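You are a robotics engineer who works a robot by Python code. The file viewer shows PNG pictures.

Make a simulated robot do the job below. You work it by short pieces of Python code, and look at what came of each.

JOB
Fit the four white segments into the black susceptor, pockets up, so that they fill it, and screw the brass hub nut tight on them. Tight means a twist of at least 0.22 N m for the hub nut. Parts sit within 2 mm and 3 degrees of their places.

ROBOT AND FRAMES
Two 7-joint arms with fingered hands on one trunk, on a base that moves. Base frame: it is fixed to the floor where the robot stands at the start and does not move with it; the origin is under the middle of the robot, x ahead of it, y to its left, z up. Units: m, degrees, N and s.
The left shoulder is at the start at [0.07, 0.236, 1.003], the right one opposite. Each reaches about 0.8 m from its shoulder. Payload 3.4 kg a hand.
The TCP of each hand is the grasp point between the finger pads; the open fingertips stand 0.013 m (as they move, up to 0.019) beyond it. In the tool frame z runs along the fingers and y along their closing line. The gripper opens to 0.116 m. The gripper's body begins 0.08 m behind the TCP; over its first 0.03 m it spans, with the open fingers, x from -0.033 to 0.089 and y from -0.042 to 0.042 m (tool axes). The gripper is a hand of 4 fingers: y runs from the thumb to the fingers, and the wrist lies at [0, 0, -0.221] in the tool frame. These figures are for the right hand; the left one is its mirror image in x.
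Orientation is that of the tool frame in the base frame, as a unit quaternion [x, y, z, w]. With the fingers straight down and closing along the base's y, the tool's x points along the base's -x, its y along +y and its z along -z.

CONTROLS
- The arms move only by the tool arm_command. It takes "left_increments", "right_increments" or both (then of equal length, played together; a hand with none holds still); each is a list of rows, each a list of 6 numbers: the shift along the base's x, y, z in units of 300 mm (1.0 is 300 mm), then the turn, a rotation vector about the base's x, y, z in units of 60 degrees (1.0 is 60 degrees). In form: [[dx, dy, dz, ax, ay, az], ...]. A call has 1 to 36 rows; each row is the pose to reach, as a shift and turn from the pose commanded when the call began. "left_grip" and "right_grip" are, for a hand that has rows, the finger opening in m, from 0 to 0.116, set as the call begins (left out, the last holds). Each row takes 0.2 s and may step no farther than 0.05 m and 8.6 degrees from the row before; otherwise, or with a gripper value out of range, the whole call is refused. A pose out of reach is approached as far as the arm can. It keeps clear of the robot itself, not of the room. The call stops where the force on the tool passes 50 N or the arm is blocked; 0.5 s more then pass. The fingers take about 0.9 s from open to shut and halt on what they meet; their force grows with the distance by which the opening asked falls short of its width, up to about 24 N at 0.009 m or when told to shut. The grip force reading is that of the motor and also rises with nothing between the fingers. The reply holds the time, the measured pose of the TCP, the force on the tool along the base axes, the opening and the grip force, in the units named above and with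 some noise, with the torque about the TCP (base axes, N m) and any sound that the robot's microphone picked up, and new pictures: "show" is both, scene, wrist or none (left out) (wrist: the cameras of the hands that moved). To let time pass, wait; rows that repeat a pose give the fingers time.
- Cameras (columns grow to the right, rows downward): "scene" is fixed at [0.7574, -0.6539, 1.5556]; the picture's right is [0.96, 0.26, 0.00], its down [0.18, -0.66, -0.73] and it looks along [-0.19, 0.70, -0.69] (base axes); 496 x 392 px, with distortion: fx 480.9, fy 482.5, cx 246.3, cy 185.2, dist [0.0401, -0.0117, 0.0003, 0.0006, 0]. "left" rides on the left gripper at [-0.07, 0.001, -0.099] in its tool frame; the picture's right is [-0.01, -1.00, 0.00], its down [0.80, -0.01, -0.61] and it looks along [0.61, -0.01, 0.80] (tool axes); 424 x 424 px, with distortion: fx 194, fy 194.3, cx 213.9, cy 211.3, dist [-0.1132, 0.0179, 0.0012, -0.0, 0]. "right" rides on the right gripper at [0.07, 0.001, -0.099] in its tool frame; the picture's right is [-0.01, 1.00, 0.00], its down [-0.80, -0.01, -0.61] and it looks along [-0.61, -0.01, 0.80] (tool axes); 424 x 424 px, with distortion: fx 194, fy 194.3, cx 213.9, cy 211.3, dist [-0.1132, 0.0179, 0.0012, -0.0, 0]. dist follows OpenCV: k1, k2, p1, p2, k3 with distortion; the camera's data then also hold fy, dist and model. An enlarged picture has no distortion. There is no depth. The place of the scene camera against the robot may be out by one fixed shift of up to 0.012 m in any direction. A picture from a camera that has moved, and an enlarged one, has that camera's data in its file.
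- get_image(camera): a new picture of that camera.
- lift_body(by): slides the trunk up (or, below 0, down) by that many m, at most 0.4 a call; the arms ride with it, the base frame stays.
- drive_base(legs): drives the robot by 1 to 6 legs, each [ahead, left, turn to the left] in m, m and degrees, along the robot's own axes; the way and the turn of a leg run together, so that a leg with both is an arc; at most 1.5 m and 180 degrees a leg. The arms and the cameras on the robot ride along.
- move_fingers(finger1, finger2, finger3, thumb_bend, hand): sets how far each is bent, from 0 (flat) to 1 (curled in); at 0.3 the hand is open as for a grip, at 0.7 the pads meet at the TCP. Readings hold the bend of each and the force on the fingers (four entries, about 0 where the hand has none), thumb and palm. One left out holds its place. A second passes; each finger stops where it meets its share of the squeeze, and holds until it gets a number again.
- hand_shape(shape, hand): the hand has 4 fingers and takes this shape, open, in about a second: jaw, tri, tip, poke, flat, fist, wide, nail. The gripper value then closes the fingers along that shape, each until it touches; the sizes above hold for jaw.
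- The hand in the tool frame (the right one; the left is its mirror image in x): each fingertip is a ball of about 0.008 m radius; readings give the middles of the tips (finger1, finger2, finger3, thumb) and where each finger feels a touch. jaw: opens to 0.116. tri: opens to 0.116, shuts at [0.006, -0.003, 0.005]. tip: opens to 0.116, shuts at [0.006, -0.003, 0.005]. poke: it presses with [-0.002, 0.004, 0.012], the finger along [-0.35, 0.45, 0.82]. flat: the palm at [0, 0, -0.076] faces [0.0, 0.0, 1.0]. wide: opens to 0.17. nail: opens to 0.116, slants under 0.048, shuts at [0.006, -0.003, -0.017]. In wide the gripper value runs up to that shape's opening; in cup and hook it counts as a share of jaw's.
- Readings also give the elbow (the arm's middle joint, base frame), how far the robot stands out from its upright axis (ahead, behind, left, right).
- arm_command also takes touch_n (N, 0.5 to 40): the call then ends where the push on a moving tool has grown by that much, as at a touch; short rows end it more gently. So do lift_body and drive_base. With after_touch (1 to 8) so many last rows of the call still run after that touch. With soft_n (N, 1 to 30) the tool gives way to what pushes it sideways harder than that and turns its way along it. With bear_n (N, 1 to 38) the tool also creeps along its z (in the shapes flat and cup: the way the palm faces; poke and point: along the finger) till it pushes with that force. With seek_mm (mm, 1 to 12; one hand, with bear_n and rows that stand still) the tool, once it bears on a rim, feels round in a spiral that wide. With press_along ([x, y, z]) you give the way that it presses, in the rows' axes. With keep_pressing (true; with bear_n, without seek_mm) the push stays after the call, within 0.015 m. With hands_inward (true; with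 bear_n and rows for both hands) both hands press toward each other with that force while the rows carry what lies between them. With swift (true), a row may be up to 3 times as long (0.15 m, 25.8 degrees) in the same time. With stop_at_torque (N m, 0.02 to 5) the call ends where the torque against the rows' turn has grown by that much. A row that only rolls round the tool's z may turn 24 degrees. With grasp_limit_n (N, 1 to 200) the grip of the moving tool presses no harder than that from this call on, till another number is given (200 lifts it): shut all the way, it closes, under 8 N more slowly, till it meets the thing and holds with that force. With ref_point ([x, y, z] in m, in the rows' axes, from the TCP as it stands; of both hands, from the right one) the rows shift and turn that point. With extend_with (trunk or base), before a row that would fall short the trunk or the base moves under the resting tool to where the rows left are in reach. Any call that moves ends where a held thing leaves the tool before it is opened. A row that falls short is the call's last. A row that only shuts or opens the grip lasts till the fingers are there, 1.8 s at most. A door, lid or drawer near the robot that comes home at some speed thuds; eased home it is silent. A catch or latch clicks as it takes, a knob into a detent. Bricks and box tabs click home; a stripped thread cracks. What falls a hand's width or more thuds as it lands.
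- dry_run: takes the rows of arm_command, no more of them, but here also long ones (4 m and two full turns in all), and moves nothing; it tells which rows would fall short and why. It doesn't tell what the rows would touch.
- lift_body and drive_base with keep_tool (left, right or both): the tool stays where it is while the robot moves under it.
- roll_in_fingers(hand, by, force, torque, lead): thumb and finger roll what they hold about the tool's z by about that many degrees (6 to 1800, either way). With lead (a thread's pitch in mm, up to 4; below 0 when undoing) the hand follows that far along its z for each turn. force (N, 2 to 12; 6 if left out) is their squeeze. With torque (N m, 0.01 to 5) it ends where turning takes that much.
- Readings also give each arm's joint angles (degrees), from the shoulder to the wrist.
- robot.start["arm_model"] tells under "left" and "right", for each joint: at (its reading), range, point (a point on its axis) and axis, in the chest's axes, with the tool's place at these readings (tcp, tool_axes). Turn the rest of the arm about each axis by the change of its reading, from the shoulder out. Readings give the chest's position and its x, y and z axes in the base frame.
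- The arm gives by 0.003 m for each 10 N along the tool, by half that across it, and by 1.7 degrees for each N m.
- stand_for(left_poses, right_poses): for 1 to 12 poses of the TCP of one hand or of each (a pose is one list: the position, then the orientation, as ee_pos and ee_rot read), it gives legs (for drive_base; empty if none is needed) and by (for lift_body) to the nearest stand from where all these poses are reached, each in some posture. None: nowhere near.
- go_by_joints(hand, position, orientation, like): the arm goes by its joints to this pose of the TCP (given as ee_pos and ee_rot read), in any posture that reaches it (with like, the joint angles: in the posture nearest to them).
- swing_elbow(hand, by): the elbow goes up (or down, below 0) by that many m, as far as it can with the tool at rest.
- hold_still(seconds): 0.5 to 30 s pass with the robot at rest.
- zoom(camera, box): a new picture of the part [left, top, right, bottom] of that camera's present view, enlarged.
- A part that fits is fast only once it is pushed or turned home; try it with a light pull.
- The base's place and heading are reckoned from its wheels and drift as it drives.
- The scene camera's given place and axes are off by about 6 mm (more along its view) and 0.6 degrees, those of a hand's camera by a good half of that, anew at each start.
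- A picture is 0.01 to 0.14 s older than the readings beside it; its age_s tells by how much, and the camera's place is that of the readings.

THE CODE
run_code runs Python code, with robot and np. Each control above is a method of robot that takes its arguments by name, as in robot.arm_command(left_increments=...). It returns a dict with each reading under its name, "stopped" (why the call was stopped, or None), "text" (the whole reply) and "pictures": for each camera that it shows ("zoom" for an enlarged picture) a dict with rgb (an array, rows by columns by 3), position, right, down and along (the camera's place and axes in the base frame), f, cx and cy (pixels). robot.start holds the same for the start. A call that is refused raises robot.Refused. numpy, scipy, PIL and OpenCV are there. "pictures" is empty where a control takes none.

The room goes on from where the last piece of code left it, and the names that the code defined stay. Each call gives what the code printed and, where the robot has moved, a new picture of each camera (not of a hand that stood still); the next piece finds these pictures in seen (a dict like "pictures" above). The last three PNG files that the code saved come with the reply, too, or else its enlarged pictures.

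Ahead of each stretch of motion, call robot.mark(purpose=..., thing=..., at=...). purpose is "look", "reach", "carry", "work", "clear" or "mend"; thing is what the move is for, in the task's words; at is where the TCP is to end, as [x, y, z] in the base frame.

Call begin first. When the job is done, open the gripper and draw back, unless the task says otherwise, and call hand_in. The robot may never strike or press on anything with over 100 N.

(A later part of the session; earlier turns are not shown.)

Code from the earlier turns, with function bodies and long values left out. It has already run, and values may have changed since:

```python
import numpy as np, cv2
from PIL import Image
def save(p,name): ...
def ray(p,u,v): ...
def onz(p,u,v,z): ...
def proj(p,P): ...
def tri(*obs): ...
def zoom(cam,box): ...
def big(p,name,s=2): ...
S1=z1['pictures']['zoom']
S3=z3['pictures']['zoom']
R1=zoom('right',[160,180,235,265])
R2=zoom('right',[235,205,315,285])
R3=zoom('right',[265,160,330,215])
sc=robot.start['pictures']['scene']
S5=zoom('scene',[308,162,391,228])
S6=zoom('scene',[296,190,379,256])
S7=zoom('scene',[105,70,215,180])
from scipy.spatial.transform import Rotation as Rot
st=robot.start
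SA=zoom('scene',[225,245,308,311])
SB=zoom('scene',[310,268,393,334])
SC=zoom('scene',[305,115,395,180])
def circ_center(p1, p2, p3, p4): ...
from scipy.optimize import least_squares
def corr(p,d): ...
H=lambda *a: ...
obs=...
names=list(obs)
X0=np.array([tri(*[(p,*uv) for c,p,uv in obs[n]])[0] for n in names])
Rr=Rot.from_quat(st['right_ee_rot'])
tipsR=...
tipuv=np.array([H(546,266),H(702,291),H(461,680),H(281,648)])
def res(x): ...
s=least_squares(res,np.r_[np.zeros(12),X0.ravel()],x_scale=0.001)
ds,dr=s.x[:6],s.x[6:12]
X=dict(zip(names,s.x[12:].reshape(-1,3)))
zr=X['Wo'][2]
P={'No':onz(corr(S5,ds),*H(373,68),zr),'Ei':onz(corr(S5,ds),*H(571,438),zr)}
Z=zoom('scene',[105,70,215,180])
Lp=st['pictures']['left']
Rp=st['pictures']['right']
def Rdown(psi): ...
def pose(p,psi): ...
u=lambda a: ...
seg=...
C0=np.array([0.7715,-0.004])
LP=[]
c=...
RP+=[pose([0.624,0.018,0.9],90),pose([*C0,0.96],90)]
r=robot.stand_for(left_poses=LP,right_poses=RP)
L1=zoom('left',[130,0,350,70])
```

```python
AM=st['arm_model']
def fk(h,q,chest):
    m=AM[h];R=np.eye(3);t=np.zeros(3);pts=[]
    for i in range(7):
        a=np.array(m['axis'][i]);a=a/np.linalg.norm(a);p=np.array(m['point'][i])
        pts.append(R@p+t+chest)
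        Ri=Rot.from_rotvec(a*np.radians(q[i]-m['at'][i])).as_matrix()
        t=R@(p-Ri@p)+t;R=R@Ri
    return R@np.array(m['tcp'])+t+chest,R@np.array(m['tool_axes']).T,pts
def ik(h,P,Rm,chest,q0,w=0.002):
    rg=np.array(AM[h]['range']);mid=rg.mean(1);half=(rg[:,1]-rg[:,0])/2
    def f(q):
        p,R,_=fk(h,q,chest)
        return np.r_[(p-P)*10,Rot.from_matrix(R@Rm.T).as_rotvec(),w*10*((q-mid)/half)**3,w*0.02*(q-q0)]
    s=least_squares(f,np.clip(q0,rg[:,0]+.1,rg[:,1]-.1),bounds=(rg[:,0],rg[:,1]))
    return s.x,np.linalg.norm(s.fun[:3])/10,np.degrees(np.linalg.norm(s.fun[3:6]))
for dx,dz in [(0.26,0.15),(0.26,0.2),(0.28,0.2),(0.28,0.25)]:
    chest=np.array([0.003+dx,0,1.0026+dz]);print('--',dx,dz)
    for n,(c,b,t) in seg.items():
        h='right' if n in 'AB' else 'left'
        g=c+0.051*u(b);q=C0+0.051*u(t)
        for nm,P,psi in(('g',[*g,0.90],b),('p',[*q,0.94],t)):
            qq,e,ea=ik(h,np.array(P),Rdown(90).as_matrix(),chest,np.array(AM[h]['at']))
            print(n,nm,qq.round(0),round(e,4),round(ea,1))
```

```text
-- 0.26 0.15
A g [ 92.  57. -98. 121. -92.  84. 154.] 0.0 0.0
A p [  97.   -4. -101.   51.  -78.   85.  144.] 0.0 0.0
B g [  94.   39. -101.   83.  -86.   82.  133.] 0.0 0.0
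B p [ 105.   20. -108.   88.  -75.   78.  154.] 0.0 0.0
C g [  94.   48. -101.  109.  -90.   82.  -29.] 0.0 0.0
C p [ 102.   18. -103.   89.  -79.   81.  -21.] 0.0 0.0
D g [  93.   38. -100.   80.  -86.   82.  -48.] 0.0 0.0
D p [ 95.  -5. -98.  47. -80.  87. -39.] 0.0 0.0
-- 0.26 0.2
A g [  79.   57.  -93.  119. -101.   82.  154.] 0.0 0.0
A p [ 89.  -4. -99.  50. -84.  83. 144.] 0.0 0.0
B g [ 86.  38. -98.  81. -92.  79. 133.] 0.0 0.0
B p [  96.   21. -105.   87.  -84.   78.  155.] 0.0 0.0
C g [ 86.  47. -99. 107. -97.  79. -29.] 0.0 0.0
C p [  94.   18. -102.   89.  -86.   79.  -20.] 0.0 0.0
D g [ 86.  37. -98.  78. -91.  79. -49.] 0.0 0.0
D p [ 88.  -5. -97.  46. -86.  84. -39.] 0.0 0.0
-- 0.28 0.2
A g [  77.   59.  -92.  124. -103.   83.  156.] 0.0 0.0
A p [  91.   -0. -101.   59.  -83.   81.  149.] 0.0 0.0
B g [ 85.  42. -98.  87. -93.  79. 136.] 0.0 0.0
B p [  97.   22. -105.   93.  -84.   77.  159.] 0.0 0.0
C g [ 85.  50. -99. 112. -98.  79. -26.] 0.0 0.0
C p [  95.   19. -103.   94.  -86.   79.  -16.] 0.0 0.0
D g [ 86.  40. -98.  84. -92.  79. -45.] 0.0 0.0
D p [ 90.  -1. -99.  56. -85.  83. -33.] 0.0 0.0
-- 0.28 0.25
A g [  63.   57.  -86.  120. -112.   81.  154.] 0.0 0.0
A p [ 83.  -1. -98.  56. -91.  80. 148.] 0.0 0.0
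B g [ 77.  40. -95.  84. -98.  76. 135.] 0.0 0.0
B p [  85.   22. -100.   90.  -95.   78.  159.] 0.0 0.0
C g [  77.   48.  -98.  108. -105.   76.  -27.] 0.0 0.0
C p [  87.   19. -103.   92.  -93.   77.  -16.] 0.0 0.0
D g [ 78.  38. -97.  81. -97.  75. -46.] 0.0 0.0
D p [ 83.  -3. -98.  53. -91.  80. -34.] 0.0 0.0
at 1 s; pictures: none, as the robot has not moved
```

```python
def show(r,h='right'):
    ks=['time_s','stopped']+[h+'_'+k for k in('ee_pos','ee_rot','wrist_force','moment','opening','gripper_force','shape','bend','finger forces','fingertips','joint angles')]
    for k in ks: print(k,r.get(k))
    known=set(r.keys())
    for l in r['text'].split('\n'):
        if not l.startswith(('left_','right_','time_s','trunk travel','stands out','chest axes')) or l.split(':')[0] not in known or 'touch' in l: print('  |',l)
robot.mark(purpose='reach',thing='white segment (widest)',at=[0.75,-0.158,1.133])
r=robot.drive_base(legs=[[0.26,0,0]]); show(r)
r=robot.lift_body(by=0.17,keep_tool='both'); print(r['text']); last=r
```

```text
time_s 3.6
stopped None
right_ee_pos [0.7531, -0.1578, 1.1348]
right_ee_rot [0.0, 1.0, 0.001, -0.001]
right_wrist_force [0.8, -0.5, -0.4]
right_moment [0.0, 0.0, 0.02]
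right_opening 0.1159
right_gripper_force 0.0
right_shape tri
right_bend [0.3, 0.3, 0.3, 0.3]
right_finger forces [0.1, 0.1, 0.0, 0.0, 0.1, 0.1]
right_fingertips [[0.0188, 0.0656, 0.0048], [-0.0189, 0.0656, 0.0046], [-0.0189, -0.0657, 0.0056], [0.0188, -0.0661, 0.0048]]
right_joint angles [142.1, 13.0, -119.6, 45.9, -43.5, 115.2, 120.0]
  | robot x, y, heading: [0.2621, -0.0033, 0.1]
  | chest position: [0.2633, -0.001, 1.0028]
time_s: 6.8
left_ee_pos: [0.6891, 0.1456, 1.1354]
left_ee_rot: [-0.001, 1.0, 0.0, -0.001]
left_wrist_force: [0.1, 0.6, 0.1]
left_moment: [0.05, 0.02, 0.04]
left_opening: 0.116
left_gripper_force: 0.0
left_shape: jaw
left_bend: [0.3, 0.3, 0.3, 0.3]
left_finger forces: [0.0, 0.0, 0.1, 0.0, 0.0, 0.1]
left_fingertips: [[-0.0188, 0.0658, 0.0047], [0.0193, 0.0661, 0.0043], [0.0194, -0.0651, 0.0044], [-0.0187, -0.0664, 0.0044]]
left_joint angles: [137.0, 38.3, -113.5, 101.7, -53.8, 91.4, -33.7]
left_elbow: [0.495, 0.3862, 1.3316]
right_ee_pos: [0.7508, -0.1578, 1.1332]
right_ee_rot: [0.0, 1.0, 0.001, -0.001]
right_wrist_force: [-0.1, -0.2, 1.0]
right_moment: [0.02, 0.03, 0.0]
right_opening: 0.1159
right_gripper_force: 0.1
right_shape: tri
right_bend: [0.3, 0.3, 0.3, 0.3]
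right_finger forces: [0.0, 0.0, 0.0, 0.0, 0.0, 0.2]
right_fingertips: [[0.0188, 0.0656, 0.0048], [-0.0189, 0.0656, 0.0046], [-0.0189, -0.0657, 0.0056], [0.0188, -0.0661, 0.0048]]
right_joint angles: [138.1, 28.7, -125.1, 85.2, -48.8, 87.9, 132.5]
right_elbow: [0.5124, -0.3443, 1.3491]
trunk travel left (down, up): [-0.679, 0.261]
robot x, y, heading: [0.2621, -0.0033, 0.1]
stands out: [0.542, 0.263, 0.458, 0.424]
chest position: [0.2646, -0.0005, 1.1716]
chest axes: [[1.0, 0.0019, -0.0027], [-0.0019, 1.0, -0.0001], [0.0027, 0.0001, 1.0]]
at 7 s; pictures: scene, right, left
```

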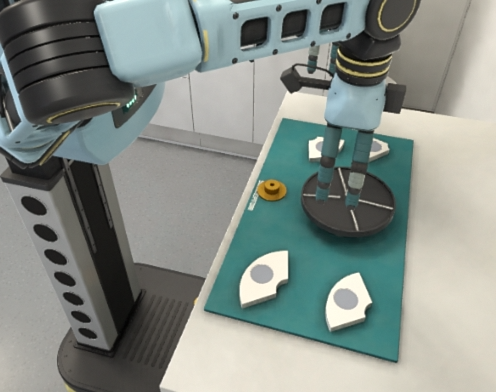

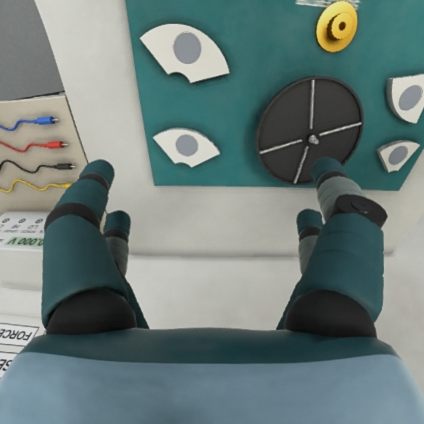

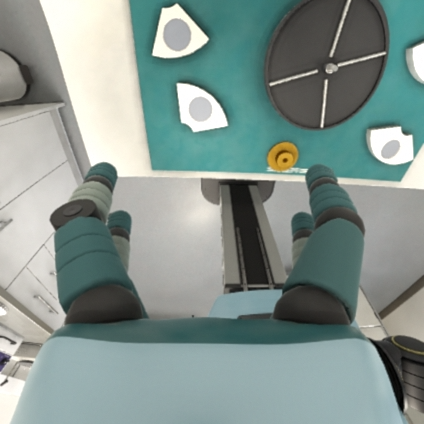

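```python
RA=zoom('right',[135,5,235,105]);RB=zoom('right',[148,110,228,190]);RS=zoom('right',[250,70,370,190]);RN=zoom('right',[300,0,372,72])
LC=zoom('left',[162,70,238,146]);LD=zoom('left',[142,0,218,76]);LS=zoom('left',[260,0,394,134]);LN=zoom('left',[248,120,320,192]);LH=zoom('left',[295,32,367,104])
big(RS,'a.png');big(LS,'b.png');big(LH,'c.png')
for p in (RA,RB,RS,RN,LC,LD,LS): print(p['position'],p['along'],p['right'],p['f'])
```

```text
[ 0.6839 -0.1556  1.2313] [ 0.6058 -0.005  -0.7956] [ 0.0069  1.     -0.0011] 623.5
[ 0.6839 -0.1556  1.2313] [ 0.6058 -0.005  -0.7956] [ 0.0069  1.     -0.0011] 969.5
[ 0.6839 -0.1556  1.2313] [ 0.6058 -0.005  -0.7956] [ 0.0069  1.     -0.0011] 569.6
[ 0.6839 -0.1556  1.2313] [ 0.6058 -0.005  -0.7956] [ 0.0069  1.     -0.0011] 779.3
[0.7586 0.1466 1.2355] [-0.6079 -0.0066 -0.794 ] [ 0.0112 -0.9999 -0.0003] 956.1
[0.7586 0.1466 1.2355] [-0.6079 -0.0066 -0.794 ] [ 0.0112 -0.9999 -0.0003] 781.4
[0.7586 0.1466 1.2355] [-0.6079 -0.0066 -0.794 ] [ 0.0112 -0.9999 -0.0003] 458.2
at 7 s; pictures: a.png, b.png, c.png
```

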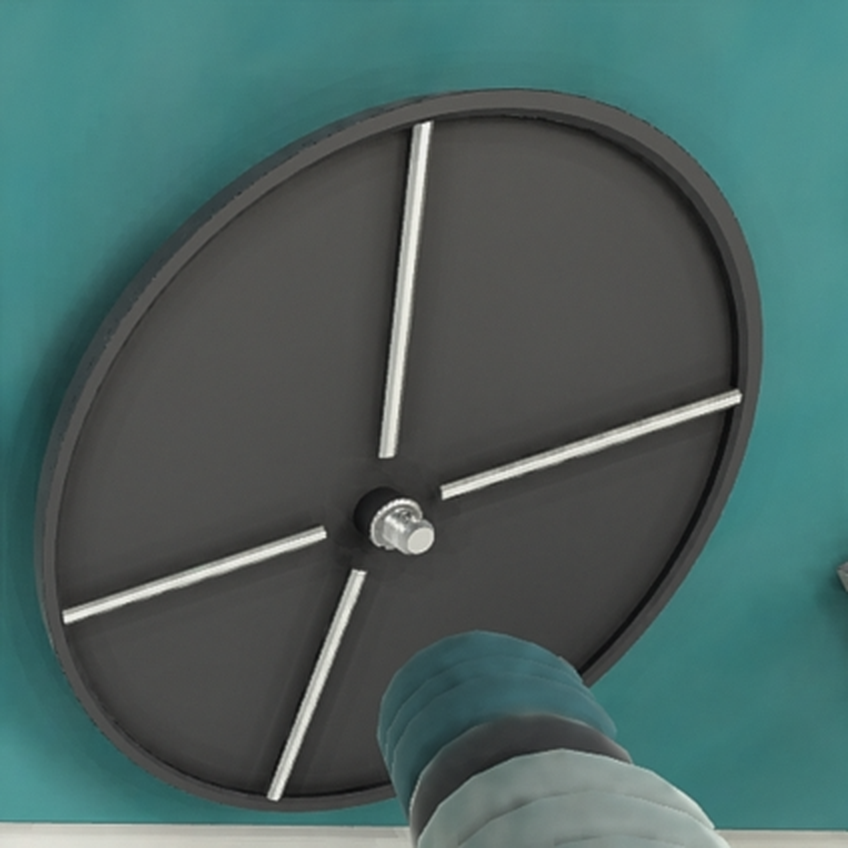

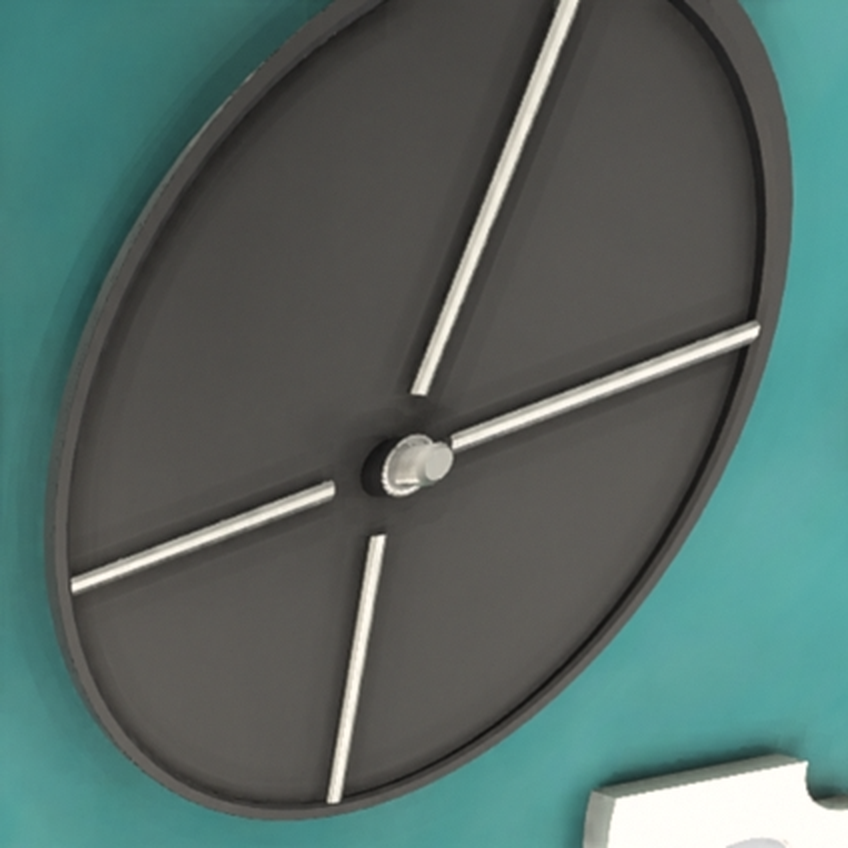

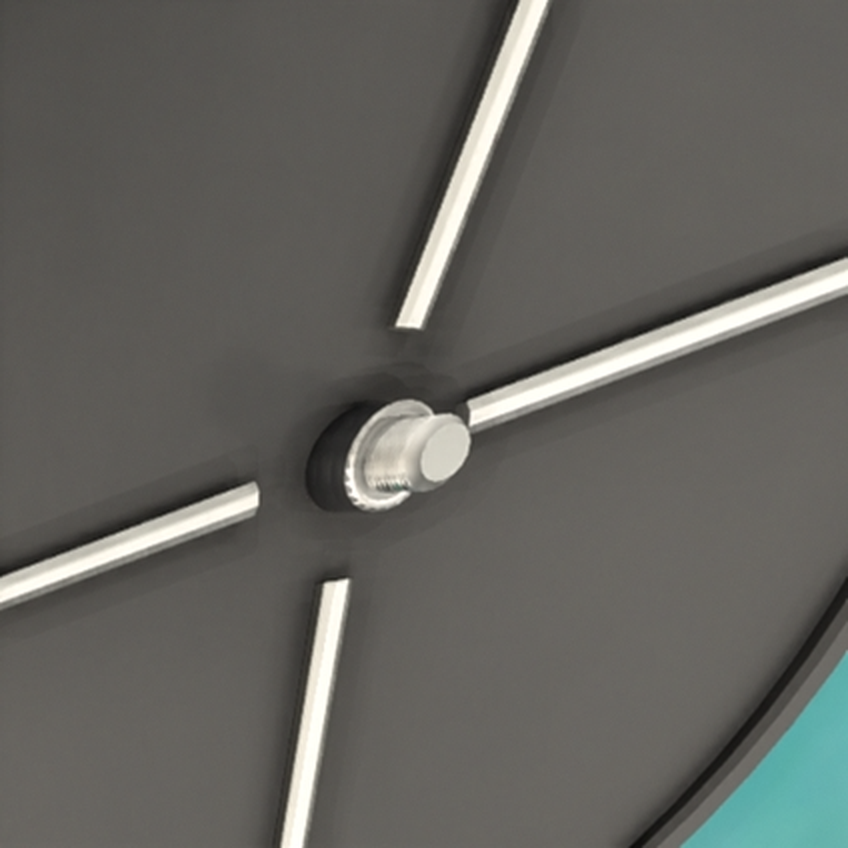

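```python
src='''
import numpy as np, cv2
from scipy.ndimage import map_coordinates, gaussian_filter1d
from scipy.optimize import least_squares
from scipy.spatial.transform import Rotation as Rot
def camcorr(p,P,cam,grp):
    q={k:p[k] for k in('f','cx','cy')}
    for k in('fy','dist'):
        if k in p:q[k]=p[k]
    B=np.array([p['right'],p['down'],p['along']]).T
    U,_,Vt=np.linalg.svd(B);B=U@Vt
    d=P['cam_'+cam]
    pos=np.array(p['position'])+B@d[:3]; B=B@Rot.from_rotvec(d[3:]).as_matrix()
    if grp is not None and 'g_'+grp in P:
        g=P['g_'+grp]; pos=pos+g[:3]; B=Rot.from_rotvec(g[3:]).as_matrix()@B
    q['position']=pos;q['right'],q['down'],q['along']=B.T
    if 'rgb' in p:q['rgb']=p['rgb']
    return q
def seg_outline(P,n,N=14):
    # local frame: centre of the arcs at origin, bisector +x. points, outward normals
    R,r,s,t=P['segdim'];h=np.radians(P['th']['ABCD'.index(n)])/2
    f=np.linspace(0.06,0.94,N);pts=[];nr=[]
    a=(h-np.arcsin(s/R))*(2*np.linspace(0.03,0.97,2*N)-1);e=np.c_[np.cos(a),np.sin(a)];pts.append(R*e);nr.append(e)
    a=(h-np.arcsin(s/r))*(2*np.linspace(0.12,0.88,N//2)-1);e=np.c_[np.cos(a),np.sin(a)];pts.append(r*e);nr.append(-e)
    for sg in(1,-1):
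        d=np.array([np.cos(h),sg*np.sin(h)]);o=np.array([-np.sin(h),sg*np.cos(h)])
        L=np.sqrt(r*r-s*s)+(np.sqrt(R*R-s*s)-np.sqrt(r*r-s*s))*f
        pts.append(L[:,None]*d-s*o);nr.append(np.tile(o,(N,1)))
    return np.vstack(pts),np.vstack(nr)
def rz(a):
    a=np.radians(a);return np.array([[np.cos(a),-np.sin(a),0],[np.sin(a),np.cos(a),0],[0,0,1]])
def seg_frame(P,n,key):
    v=P[key]
    if len(v)==3: return np.array([v[0],v[1],P['ztop'][0]]),rz(v[2])
    return np.array(v[:3]),Rot.from_rotvec([np.radians(v[4]),np.radians(v[5]),0]).as_matrix()@rz(v[3])
def curve(P,c):
    k=c[0]
    if k in('top','bot'):
        pts,nr=seg_outline(P,c[1]);o,R=seg_frame(P,c[1],c[2])
        z=0 if k=='top' else -P['segdim'][3]
        return np.c_[pts,np.full(len(pts),z)]@R.T+o,np.c_[nr,np.zeros(len(nr))]@R.T
    cx,cy,zr=P['sus']
    if k in('rimtop','rimbot'):
        a=np.linspace(0,2*np.pi,90,endpoint=False);e=np.c_[np.cos(a),np.sin(a),0*a]
        return np.array([cx,cy,zr+P['rim'][1]-(P['rim'][2] if k=='rimbot' else 0)])+P['rim'][0]*e,e
    if k=='rib':
        a=np.radians(P['ribs'][c[1]]);d=np.array([np.cos(a),np.sin(a),0]);o=np.array([-np.sin(a),np.cos(a),0])*c[2]
        L=np.linspace(0.018,0.076,14)
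        return np.array([cx,cy,zr])+L[:,None]*d+o*P['ribw'][0]/2,np.tile(o,(14,1))
    if k in('nuttop','nutfl'):
        a=np.linspace(0,2*np.pi,48,endpoint=False);e=np.c_[np.cos(a),np.sin(a),0*a]
        v=P[c[1]];rad,dz=(P['nutdim'][0],0) if k=='nutfl' else (P['nutdim'][1],P['nutdim'][2])
        return np.array([v[0],v[1],v[2]+dz])+rad*e,e
def measure(q,P,c,w,proj):
    X,Nn=curve(P,c);T=np.cross(Nn,[0,0,1.])
    uv=proj(q,X);t=proj(q,X+T*1e-4)-uv;t/=np.linalg.norm(t,axis=1)[:,None]
    n=np.c_[t[:,1],-t[:,0]];sg=np.sign(((proj(q,X+Nn*1e-4)-uv)*n).sum(1));n*=sg[:,None]
    V=q['position']-X;dist=np.linalg.norm(V,axis=1);V/=dist[:,None];face=(V*Nn).sum(1)
    im=q['rgb'].astype(float);Hh,W=im.shape[:2];k=c[0];out=[]
    ww=max(2.5,w*q['f']/np.median(dist));s=np.arange(-ww-3,ww+3.01,0.25)
    for i in range(len(X)):
        if (X[i]-q['position'])@q['along']<0.02: continue
        if k in('bot','rimbot') and face[i]<0.2: continue
        if k in('rimtop','nutfl') and face[i]>-0.05: continue
        if k=='rib' and -face[i]>V[i,2]*0.9: continue
        if k=='top' and 0<face[i]<0.12: continue
        L=uv[i]+s[:,None]*n[i]
        if L.min()<2 or L[:,0].max()>W-3 or L[:,1].max()>Hh-3: continue
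        col=np.stack([np.mean([map_coordinates(im[...,j],[L[:,1]+e*t[i,1],L[:,0]+e*t[i,0]],order=1) for e in(-1,0,1)],0) for j in range(3)],1)
        if k in('rimtop','rimbot'): y=-(col[:,1]+col[:,2])/2
        else: y=col[:,0]
        g=-gaussian_filter1d(y,2.5,order=1)*4
        j=12+np.argmax(g[12:-12])
        if j<=12 or j>=len(s)-13: continue
        a,b=col[j-11],col[j+11]
        if k=='top' and (g[j]<8 or a[0]<140 or a[0]<a[1]-25): continue
        if k=='top' and face[i]>0 and b[0]<b[1]-25: continue
        if k=='bot' and (g[j]<6 or b[0]>b[1]-10): continue
        if k=='rib' and (g[j]<12 or a[0]<130): continue
        if k in('rimtop','rimbot') and (g[j]<5 or b[1]<b[0]+25 or a[1]>a[0]+18): continue
        if k=='nutfl' and (g[j]<10 or a[0]<a[2]+50): continue
        dj=0.5*(g[j-1]-g[j+1])/(g[j-1]-2*g[j]+g[j+1])
        out.append((i,*(uv[i]+(s[j]+dj*0.25)*n[i]),*n[i]))
    return np.array(out).reshape(-1,5)
def fit(P,free,prior,views,proj,ws=(0.003,0.0015,0.0008),points=(),extra=None,verbose=True):
    P={k:np.array(v,float) for k,v in P.items()}
    def unpack(x):
        Q=dict(P);i=0
        for k in free: Q[k]=x[i:i+len(P[k])];i+=len(P[k])
        return Q
    for w in ws:
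        M=[]
        for p,cam,grp,cs in views:
            q=camcorr(p,P,cam,grp);M.append([measure(q,P,c,w,proj) for c in cs])
        def res(x,parts=False):
            Q=unpack(x);r=[];cache={}
            for (p,cam,grp,cs),ms in zip(views,M):
                q=camcorr(p,Q,cam,grp);rr=[]
                for c,m in zip(cs,ms):
                    if len(m)==0: continue
                    if c not in cache: cache[c]=curve(Q,c)[0]
                    uv=proj(q,cache[c][m[:,0].astype(int)])
                    rr.append(((uv-m[:,1:3])*m[:,3:5]).sum(1))
                r.append(np.concatenate(rr) if rr else np.zeros(0))
            if parts: return r
            r=[np.sign(a)*np.sqrt(2*0.6**2*np.log1p((a/0.6)**2/2))/0.8 for a in r] if w<0.002 else [np.sign(a)*np.sqrt(2*(np.sqrt(1+a*a)-1))/0.8 for a in r]
            for p,cam,grp,fn,uv,sg in points:
                r.append((proj(camcorr(p,Q,cam,grp),fn(Q))[0]-uv)/sg)
            for k in free:
                if k in prior: r.append((Q[k]-prior[k][0])/np.array(prior[k][1]))
            if extra: r.append(extra(Q))
            return np.concatenate(r)
        x0=np.concatenate([P[k] for k in free])
        s=least_squares(res,x0,x_scale='jac',max_nfev=25,diff_step=None)
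        P=unpack(s.x)
    if verbose:
        print([(len(a),round(float(np.median(np.abs(a))),2) if len(a) else None) for a in res(s.x,True)])
    try:
        sd=np.sqrt(np.diag(np.linalg.inv(s.jac.T@s.jac)));SD=unpack(sd);SD={k:SD[k] for k in free}
    except Exception: SD=None
    return P,SD
'''
open('fitlib.py','w').write(src);exec(src)
def overlay(p,cam,grp,cs,P,name,s=2,pts=None):
    q=camcorr(p,P,cam,grp);im=np.array(Image.fromarray(p['rgb']).resize((p['rgb'].shape[1]*s,p['rgb'].shape[0]*s),Image.LANCZOS))
    for c in cs:
        X=curve(P,c)[0];X=X[(X-q['position'])@q['along']>0.02]
        for a in proj(q,X):
            if np.abs(a).max()<5000: cv2.circle(im,tuple(np.round((a+0.5)*s-0.5).astype(int).tolist()),1,(255,0,0),-1)
    if pts is not None:
        for a in proj(q,pts): cv2.circle(im,tuple(np.round((a+0.5)*s-0.5).astype(int).tolist()),3,(255,0,255),1)
    if name: Image.fromarray(im).save(name)
    return im
Bs=np.array([sc['right'],sc['down'],sc['along']]).T; Br=np.array([Rp['right'],Rp['down'],Rp['along']]).T
P={'cam_s':np.r_[Bs.T@ds[:3],Bs.T@ds[3:]],'cam_r':np.zeros(6),'cam_l':np.zeros(6),'segdim':[0.080,0.022,0.002,0.012],'th':[113.3,97.8,82.3,66.7],'ztop':[0.8986],
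   'sus':[0.7714,-0.0041,0.929],'rim':[0.086,0.001,0.012],'ribs':[-4.5,108.5,190.9,288.7],'ribw':[0.003]}
for n,p,pts in [('A',SA,[H(208,693),H(610,564),H(745,69),H(747,397)]),('B',SB,[H(255,698),H(659,572),H(585,54),H(738,404)]),('C',SC,[H(51,502),H(46,314),H(432,307),H(141,267)]),('D',SC,[H(700,507),H(930,409),H(644,242),H(913,346)])]:
    Q=np.array([onz(corr(p,ds),*uv,0.8986)[:2] for uv in pts]);c=circ_center(*Q)
    d=(Q[0]+Q[2])/2-c;b=np.degrees(np.arctan2(d[1],d[0]));hh=np.radians(P['th']['ABCD'.index(n)])/2
    P['s'+n]=[*(c-u(b)*0.002/np.sin(hh)),b]
P={k:np.array(v,float) for k,v in P.items()}
SUS=[('rimtop',),('rimbot',)]+[('rib',i,s) for i in range(4) for s in(1,-1)]
SG=lambda n,key=None:[('top',n,key or 's'+n),('bot',n,key or 's'+n)]
ims=[overlay(RS,'r',None,SUS,P,None,1),overlay(LS,'l',None,SUS,P,None,1),overlay(RA,'r',None,SG('A'),P,None,1),overlay(LC,'l',None,SG('C'),P,None,1)]
Image.fromarray(np.vstack([np.hstack(ims[:2]),np.hstack(ims[2:])])).save('a.png')
overlay(S1,'s',None,SUS,P,'b.png');overlay(SC,'s',None,SG('C')+SG('D'),P,'c.png')
print(robot.get_image(camera='right')['text'])
```

```text
taken
at 7 s; pictures: a.png, b.png, c.png
```

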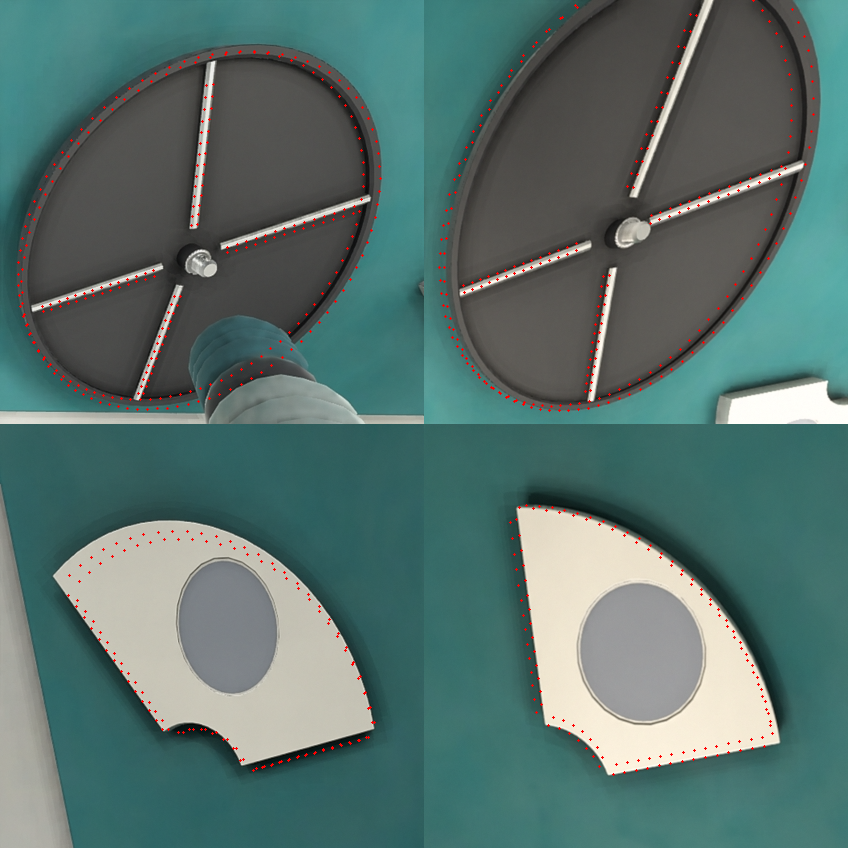

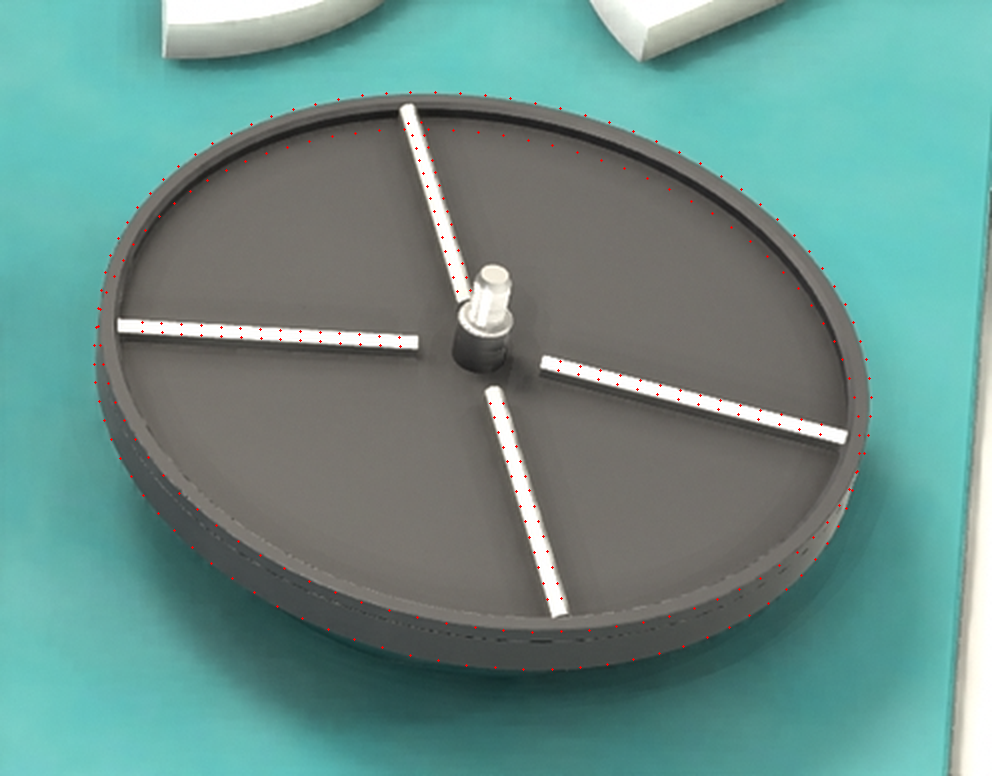

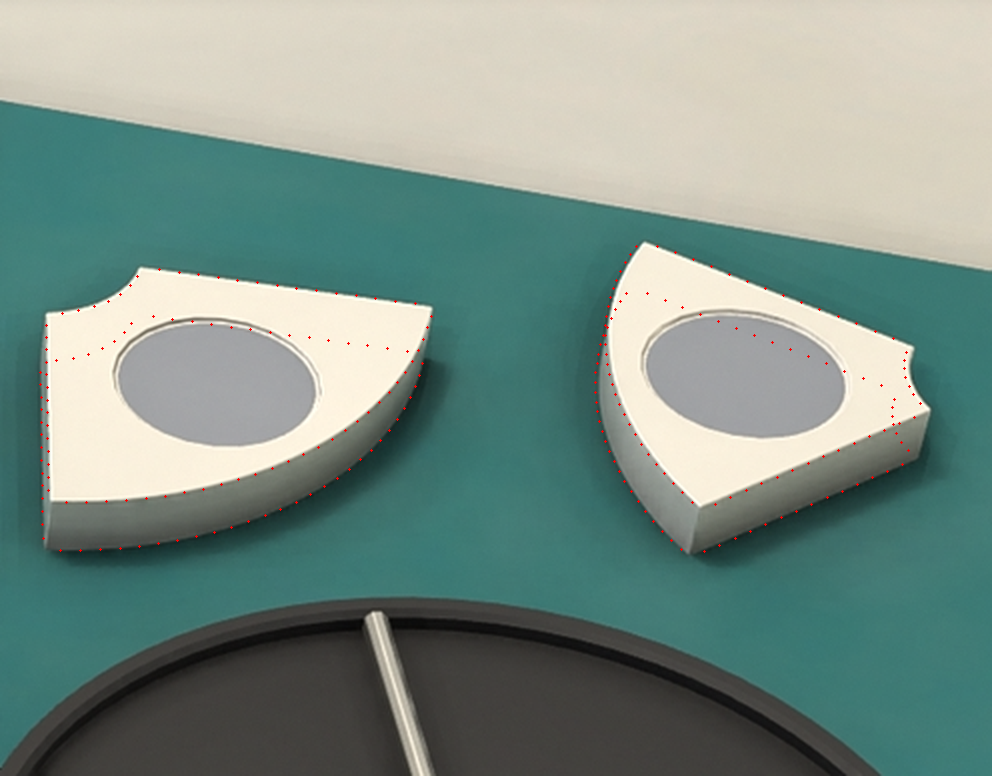

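```python
RC=zoom('right',[372,60,423,132]);LA=zoom('left',[355,110,423,180])
views=[(SA,'s',None,SG('A')),(SB,'s',None,SG('B')),(SC,'s',None,SG('C')+SG('D')),(S1,'s',None,SUS),(S5,'s',None,SUS),(S6,'s',None,SUS),
 (R1,'r','r0',SG('A')+SG('B')),(R2,'r','r0',SUS),(RA,'r','r1',SG('A')),(RB,'r','r1',SG('B')),(RS,'r','r1',SUS),(RC,'r','r1',SG('C')),
 (LC,'l','l1',SG('C')),(LD,'l','l1',SG('D')),(LS,'l','l1',SUS),(LH,'l','l1',SUS),(LA,'l','l1',SG('A'))]
Z6=np.zeros(6)
prior={'cam_s':(Z6,[.009]*3+[.007]*3),'cam_r':(Z6,[.002]*3+[.004]*3),'cam_l':(Z6,[.002]*3+[.004]*3),
 'g_r0':(Z6,[.004,.004,.0007,.0015,.0015,.004]),'g_r1':(Z6,[.0006]*3+[.0015]*3),'g_l1':(Z6,[.0006]*3+[.0015]*3)}
for k in('g_r0','g_r1','g_l1'):P[k]=Z6.copy()
P['studz']=np.array([0.9515]);P['nut0']=np.array([0.6237,0.0184,0.903])
studf=lambda Q:np.array([*Q['sus'][:2],Q['studz'][0]])
points=[(S5,'s',None,studf,H(498,312),0.7),(R2,'r','r0',studf,H(492,555),0.7),(RS,'r','r1',studf,H(420,540),0.7),(LH,'l','l1',studf,H(444,451),0.7)]
free=['cam_s','cam_r','cam_l','g_r0','g_r1','g_l1','sA','sB','sC','sD','ztop','sus','studz']
P1,SD=fit(P,free,prior,views,proj,ws=(0.005,0.003),points=points)
free+=['segdim','th','rim','ribs','ribw']
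P1,SD=fit(P1,free,prior,views,proj,ws=(0.0015,0.0008),points=points)
for k in free: print(k,P1[k],SD[k])
P=P1
ims=[overlay(RS,'r','r1',SUS,P,None,1),overlay(LS,'l','l1',SUS,P,None,1),overlay(RA,'r','r1',SG('A'),P,None,1),overlay(LC,'l','l1',SG('C'),P,None,1)]
Image.fromarray(np.vstack([np.hstack(ims[:2]),np.hstack(ims[2:])])).save('a.png')
big(RN,'b.png');big(LN,'c.png')
```

```text
[(76, 0.46), (76, 0.28), (155, 0.33), (138, 0.54), (111, 0.47), (57, 0.52), (178, 0.22), (81, 0.63), (61, 0.2), (75, 0.19), (162, 0.46), (56, 0.28), (36, 0.18), (37, 1.3), (155, 0.37), (64, 0.62), (84, 0.42)]
[(77, 0.11), (77, 0.08), (155, 0.07), (138, 0.13), (114, 0.07), (59, 0.2), (179, 0.12), (82, 0.25), (61, 0.21), (78, 0.09), (162, 0.12), (57, 0.09), (36, 0.14), (36, 0.06), (157, 0.22), (64, 0.31), (84, 0.13)]
cam_s [-0.0033  0.0065 -0.0075 -0.0008 -0.0022 -0.0021] [0.0024 0.0021 0.0048 0.0005 0.0019 0.0018]
cam_r [ 0.0007  0.0013  0.0018  0.0051 -0.0028  0.0017] [0.0017 0.0015 0.0015 0.0013 0.0018 0.0022]
cam_l [ 0.0002  0.002   0.0007  0.0007 -0.0019 -0.0016] [0.0018 0.0015 0.0015 0.0017 0.002  0.0023]
g_r0 [ 0.0011  0.0012 -0.0002 -0.0002  0.001  -0.0018] [0.0019 0.001  0.0005 0.0011 0.0012 0.0015]
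g_r1 [ 0.0002  0.      0.0001  0.     -0.0003 -0.0002] [0.0006 0.0006 0.0005 0.0011 0.0012 0.0014]
g_l1 [-0.0002 -0.      0.0001  0.0003 -0.0001  0.    ] [0.0006 0.0006 0.0006 0.0014 0.0014 0.0014]
sA [  0.7042  -0.2116 159.0369] [0.0016 0.002  0.1527]
sB [  0.8461  -0.2176 164.886 ] [0.0018 0.002  0.1561]
sC [  0.6611   0.2022 -38.4241] [0.0016 0.0021 0.1704]
sD [   0.8561    0.2107 -167.2723] [0.0019 0.0022 0.1776]
ztop [0.8999] [0.0027]
sus [ 0.7695 -0.006   0.9302] [0.0015 0.0015 0.0026]
studz [0.9528] [0.0024]
segdim [0.0804 0.0221 0.0025 0.0122] [0.0006 0.0002 0.0001 0.0001]
th [114.0265  97.8474  81.9803  65.9444] [0.1309 0.1309 0.177  0.1556]
rim [0.0854 0.0012 0.0123] [0.0006 0.0001 0.0003]
ribs [ -5.2441 108.808  190.8089 288.8818] [0.1629 0.1592 0.1605 0.1569]
ribw [0.0035] [0.]
at 7 s; pictures: a.png, b.png, c.png
```

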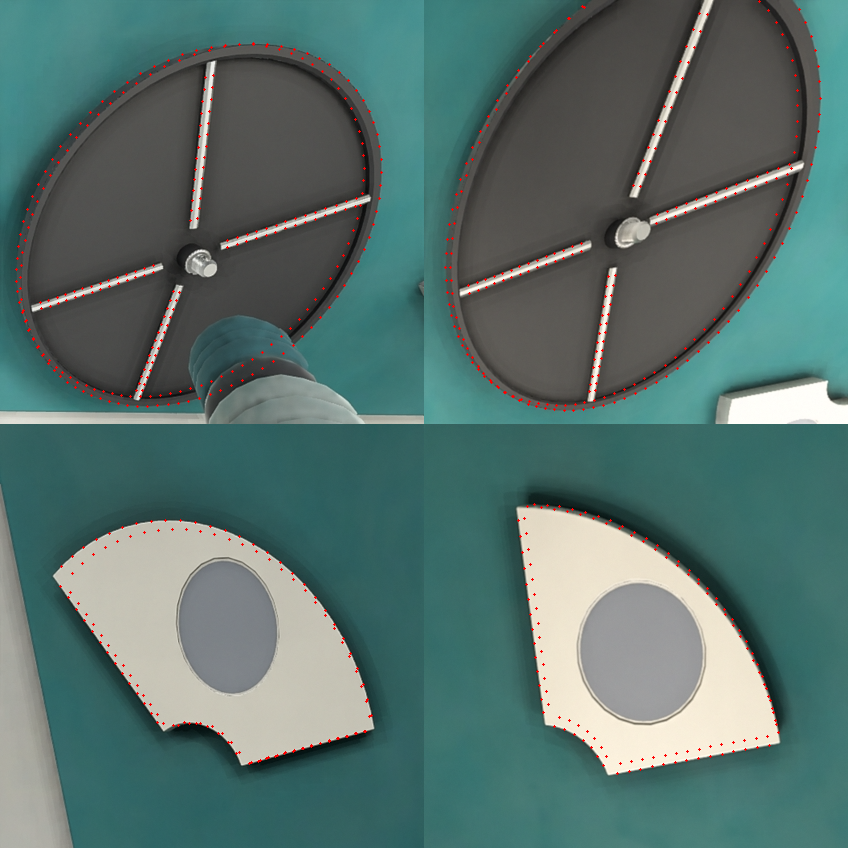

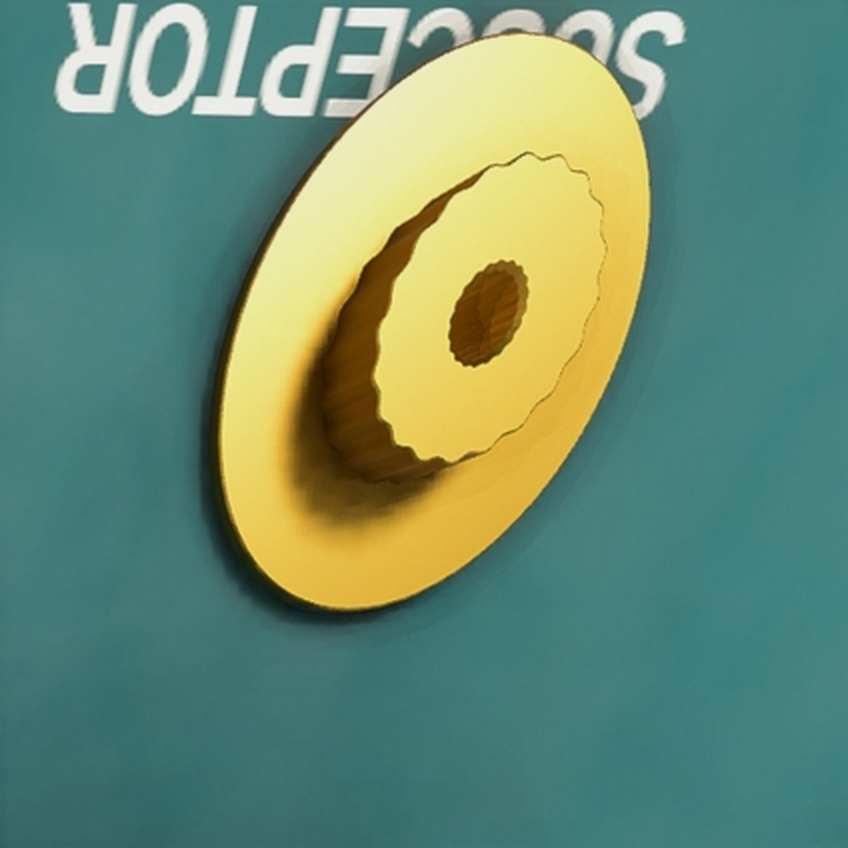

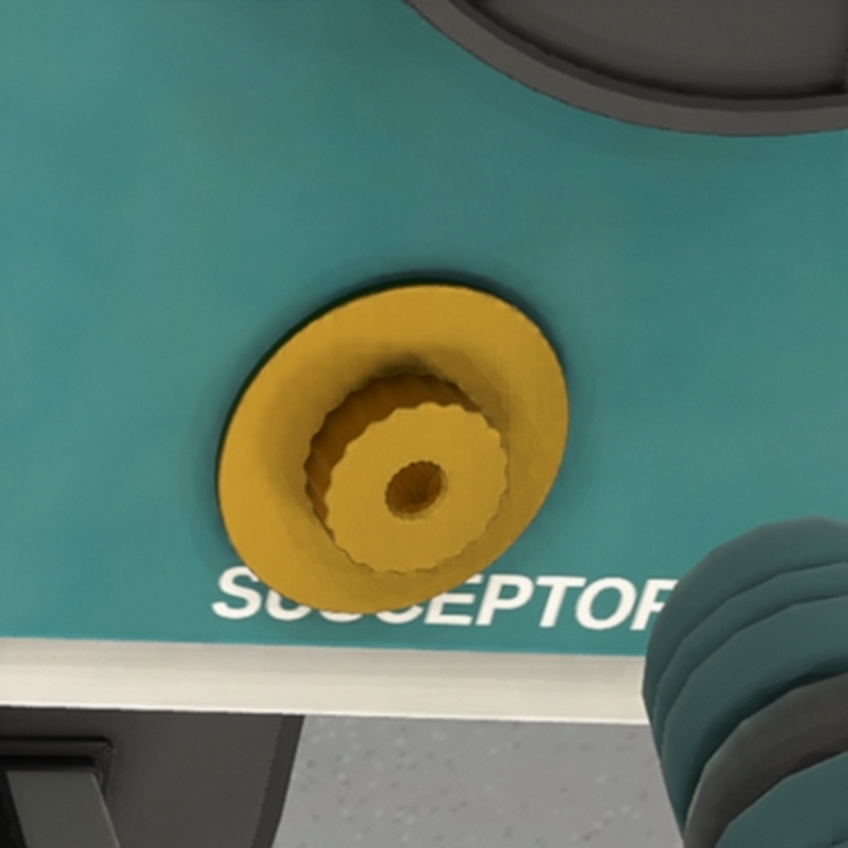

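```python
P['th']=np.array([114.,98,82,66]);free.remove('th')
prior['segdim']=(np.array([.080,.022,.0025,.012]),[.00012,.0002,.0003,.0001])
P['nutdim']=np.array([0.028,0.014,0.014]);P['nut0']=np.array([0.622,0.017,0.891])
nutf=lambda Q:Q['nut0']+[0,0,Q['nutdim'][2]]
points+=[(S3,'s',None,nutf,np.array([262,159.]),1.0),(R3,'r','r0',nutf,H(467,481),1.0),(RN,'r','r1',nutf,H(488,313),1.0),(LN,'l','l1',nutf,H(416,490),1.0)]
NUT=[('nutfl','nut0')]
views+=[(S3,'s',None,NUT),(R3,'r','r0',NUT),(RN,'r','r1',NUT),(LN,'l','l1',NUT)]
prior['nutdim']=(np.array([0.028,0.014,0.014]),[.01,.0001,.01])
free+=['nut0','nutdim']
P,SD=fit(P,free,prior,views,proj,ws=(0.003,0.0015,0.0008),points=points)
for k in free: print(k,P[k],SD[k])
def circ(c,r,z,n=60):
    a=np.linspace(0,2*np.pi,n,endpoint=False);return np.c_[c[0]+r*np.cos(a),c[1]+r*np.sin(a),np.full(n,z)]
def draw(p,cam,grp,sets,name,s=2,crop=None):
    q=camcorr(p,P,cam,grp);im=np.array(Image.fromarray(p['rgb']).resize((p['rgb'].shape[1]*s,p['rgb'].shape[0]*s),Image.LANCZOS))
    cols=[(255,0,0),(0,255,0),(0,128,255),(255,0,255),(255,160,0),(0,255,255)]
    for i,X in enumerate(sets):
        for a in proj(q,X):
            if np.abs(a).max()<5000: cv2.circle(im,tuple(np.round((a+0.5)*s-0.5).astype(int).tolist()),1,cols[i%6],-1)
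    if crop: im=im[crop[1]*s:crop[3]*s,crop[0]*s:crop[2]*s]
    Image.fromarray(im).save(name)
c=P['sus'];zt=c[2]+P['rim'][1];zf=zt-0.004
print('rim top',zt,'floor',zf)
sets=[circ(c,.006,zf,30),circ(c,.006,zf+.0115,30),circ(c,.004,P['studz'][0]-.001,24),circ(c,.081,zf,200),circ(c,.081,zt-.0015,200),circ(c,.0825,zt,200)]
draw(S5,'s',None,sets,'a.png',6,(165,110,325,260));draw(S5,'s',None,sets,'b.png',6,(150,10,310,90))
n=P['nut0'];draw(S3,'s',None,[circ(n,P['nutdim'][0],n[2]),circ(n,P['nutdim'][0],P['ztop'][0]-.012),circ(n,.014,n[2]+P['nutdim'][2]),circ(n,.014,n[2]),circ(n,.0045,n[2]+P['nutdim'][2],20)],'c.png',4,(150,110,370,280))
```

```text
[(77, 0.13), (77, 0.14), (155, 0.07), (138, 0.13), (114, 0.07), (58, 0.21), (179, 0.09), (82, 0.32), (61, 0.26), (77, 0.11), (162, 0.11), (57, 0.1), (36, 0.14), (36, 0.08), (157, 0.22), (64, 0.3), (84, 0.16), (20, 0.22), (24, 0.13), (25, 0.04), (22, 0.17)]
cam_s [-0.0026  0.0055 -0.0043 -0.0008 -0.0021 -0.0021] [0.0022 0.0016 0.0019 0.0004 0.0019 0.0018]
cam_r [ 0.0013  0.0015  0.002   0.005  -0.0027  0.0018] [0.0015 0.0015 0.0015 0.0012 0.0018 0.0022]
cam_l [ 0.0009  0.0023  0.0008  0.0011 -0.0019 -0.0015] [0.0015 0.0015 0.0015 0.0016 0.002  0.0023]
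g_r0 [ 0.0023  0.0013 -0.0004 -0.0001  0.0007 -0.0021] [0.0008 0.001  0.0005 0.0011 0.0011 0.0015]
g_r1 [ 0.0002  0.0001  0.0002 -0.      0.     -0.0001] [0.0006 0.0006 0.0005 0.0011 0.0011 0.0014]
g_l1 [-0.0002 -0.0001  0.0001  0.0003 -0.0001  0.    ] [0.0006 0.0006 0.0006 0.0014 0.0014 0.0014]
sA [  0.7043  -0.2107 159.0397] [0.0016 0.0015 0.1528]
sB [  0.8455  -0.2166 164.8703] [0.0016 0.0015 0.1562]
sC [  0.6614   0.2012 -38.4147] [0.0016 0.0015 0.1674]
sD [   0.8555    0.2096 -167.2801] [0.0016 0.0016 0.177 ]
ztop [0.9016] [0.0016]
sus [ 0.7693 -0.0061  0.9317] [0.0015 0.0015 0.0016]
studz [0.9542] [0.0016]
segdim [0.08   0.022  0.0025 0.0121] [0.0001 0.0001 0.0001 0.    ]
rim [0.085  0.0012 0.0122] [0.0002 0.0001 0.0003]
ribs [ -5.2566 108.8134 190.8105 288.8659] [0.1627 0.1587 0.1601 0.1566]
ribw [0.0034] [0.]
nut0 [0.6228 0.0162 0.8933] [0.0015 0.0015 0.0016]
nutdim [0.0287 0.014  0.014 ] [0.0001 0.0001 0.0003]
rim top 0.9328971120265418 floor 0.9288971120265418
at 7 s; pictures: a.png, b.png, c.png
```

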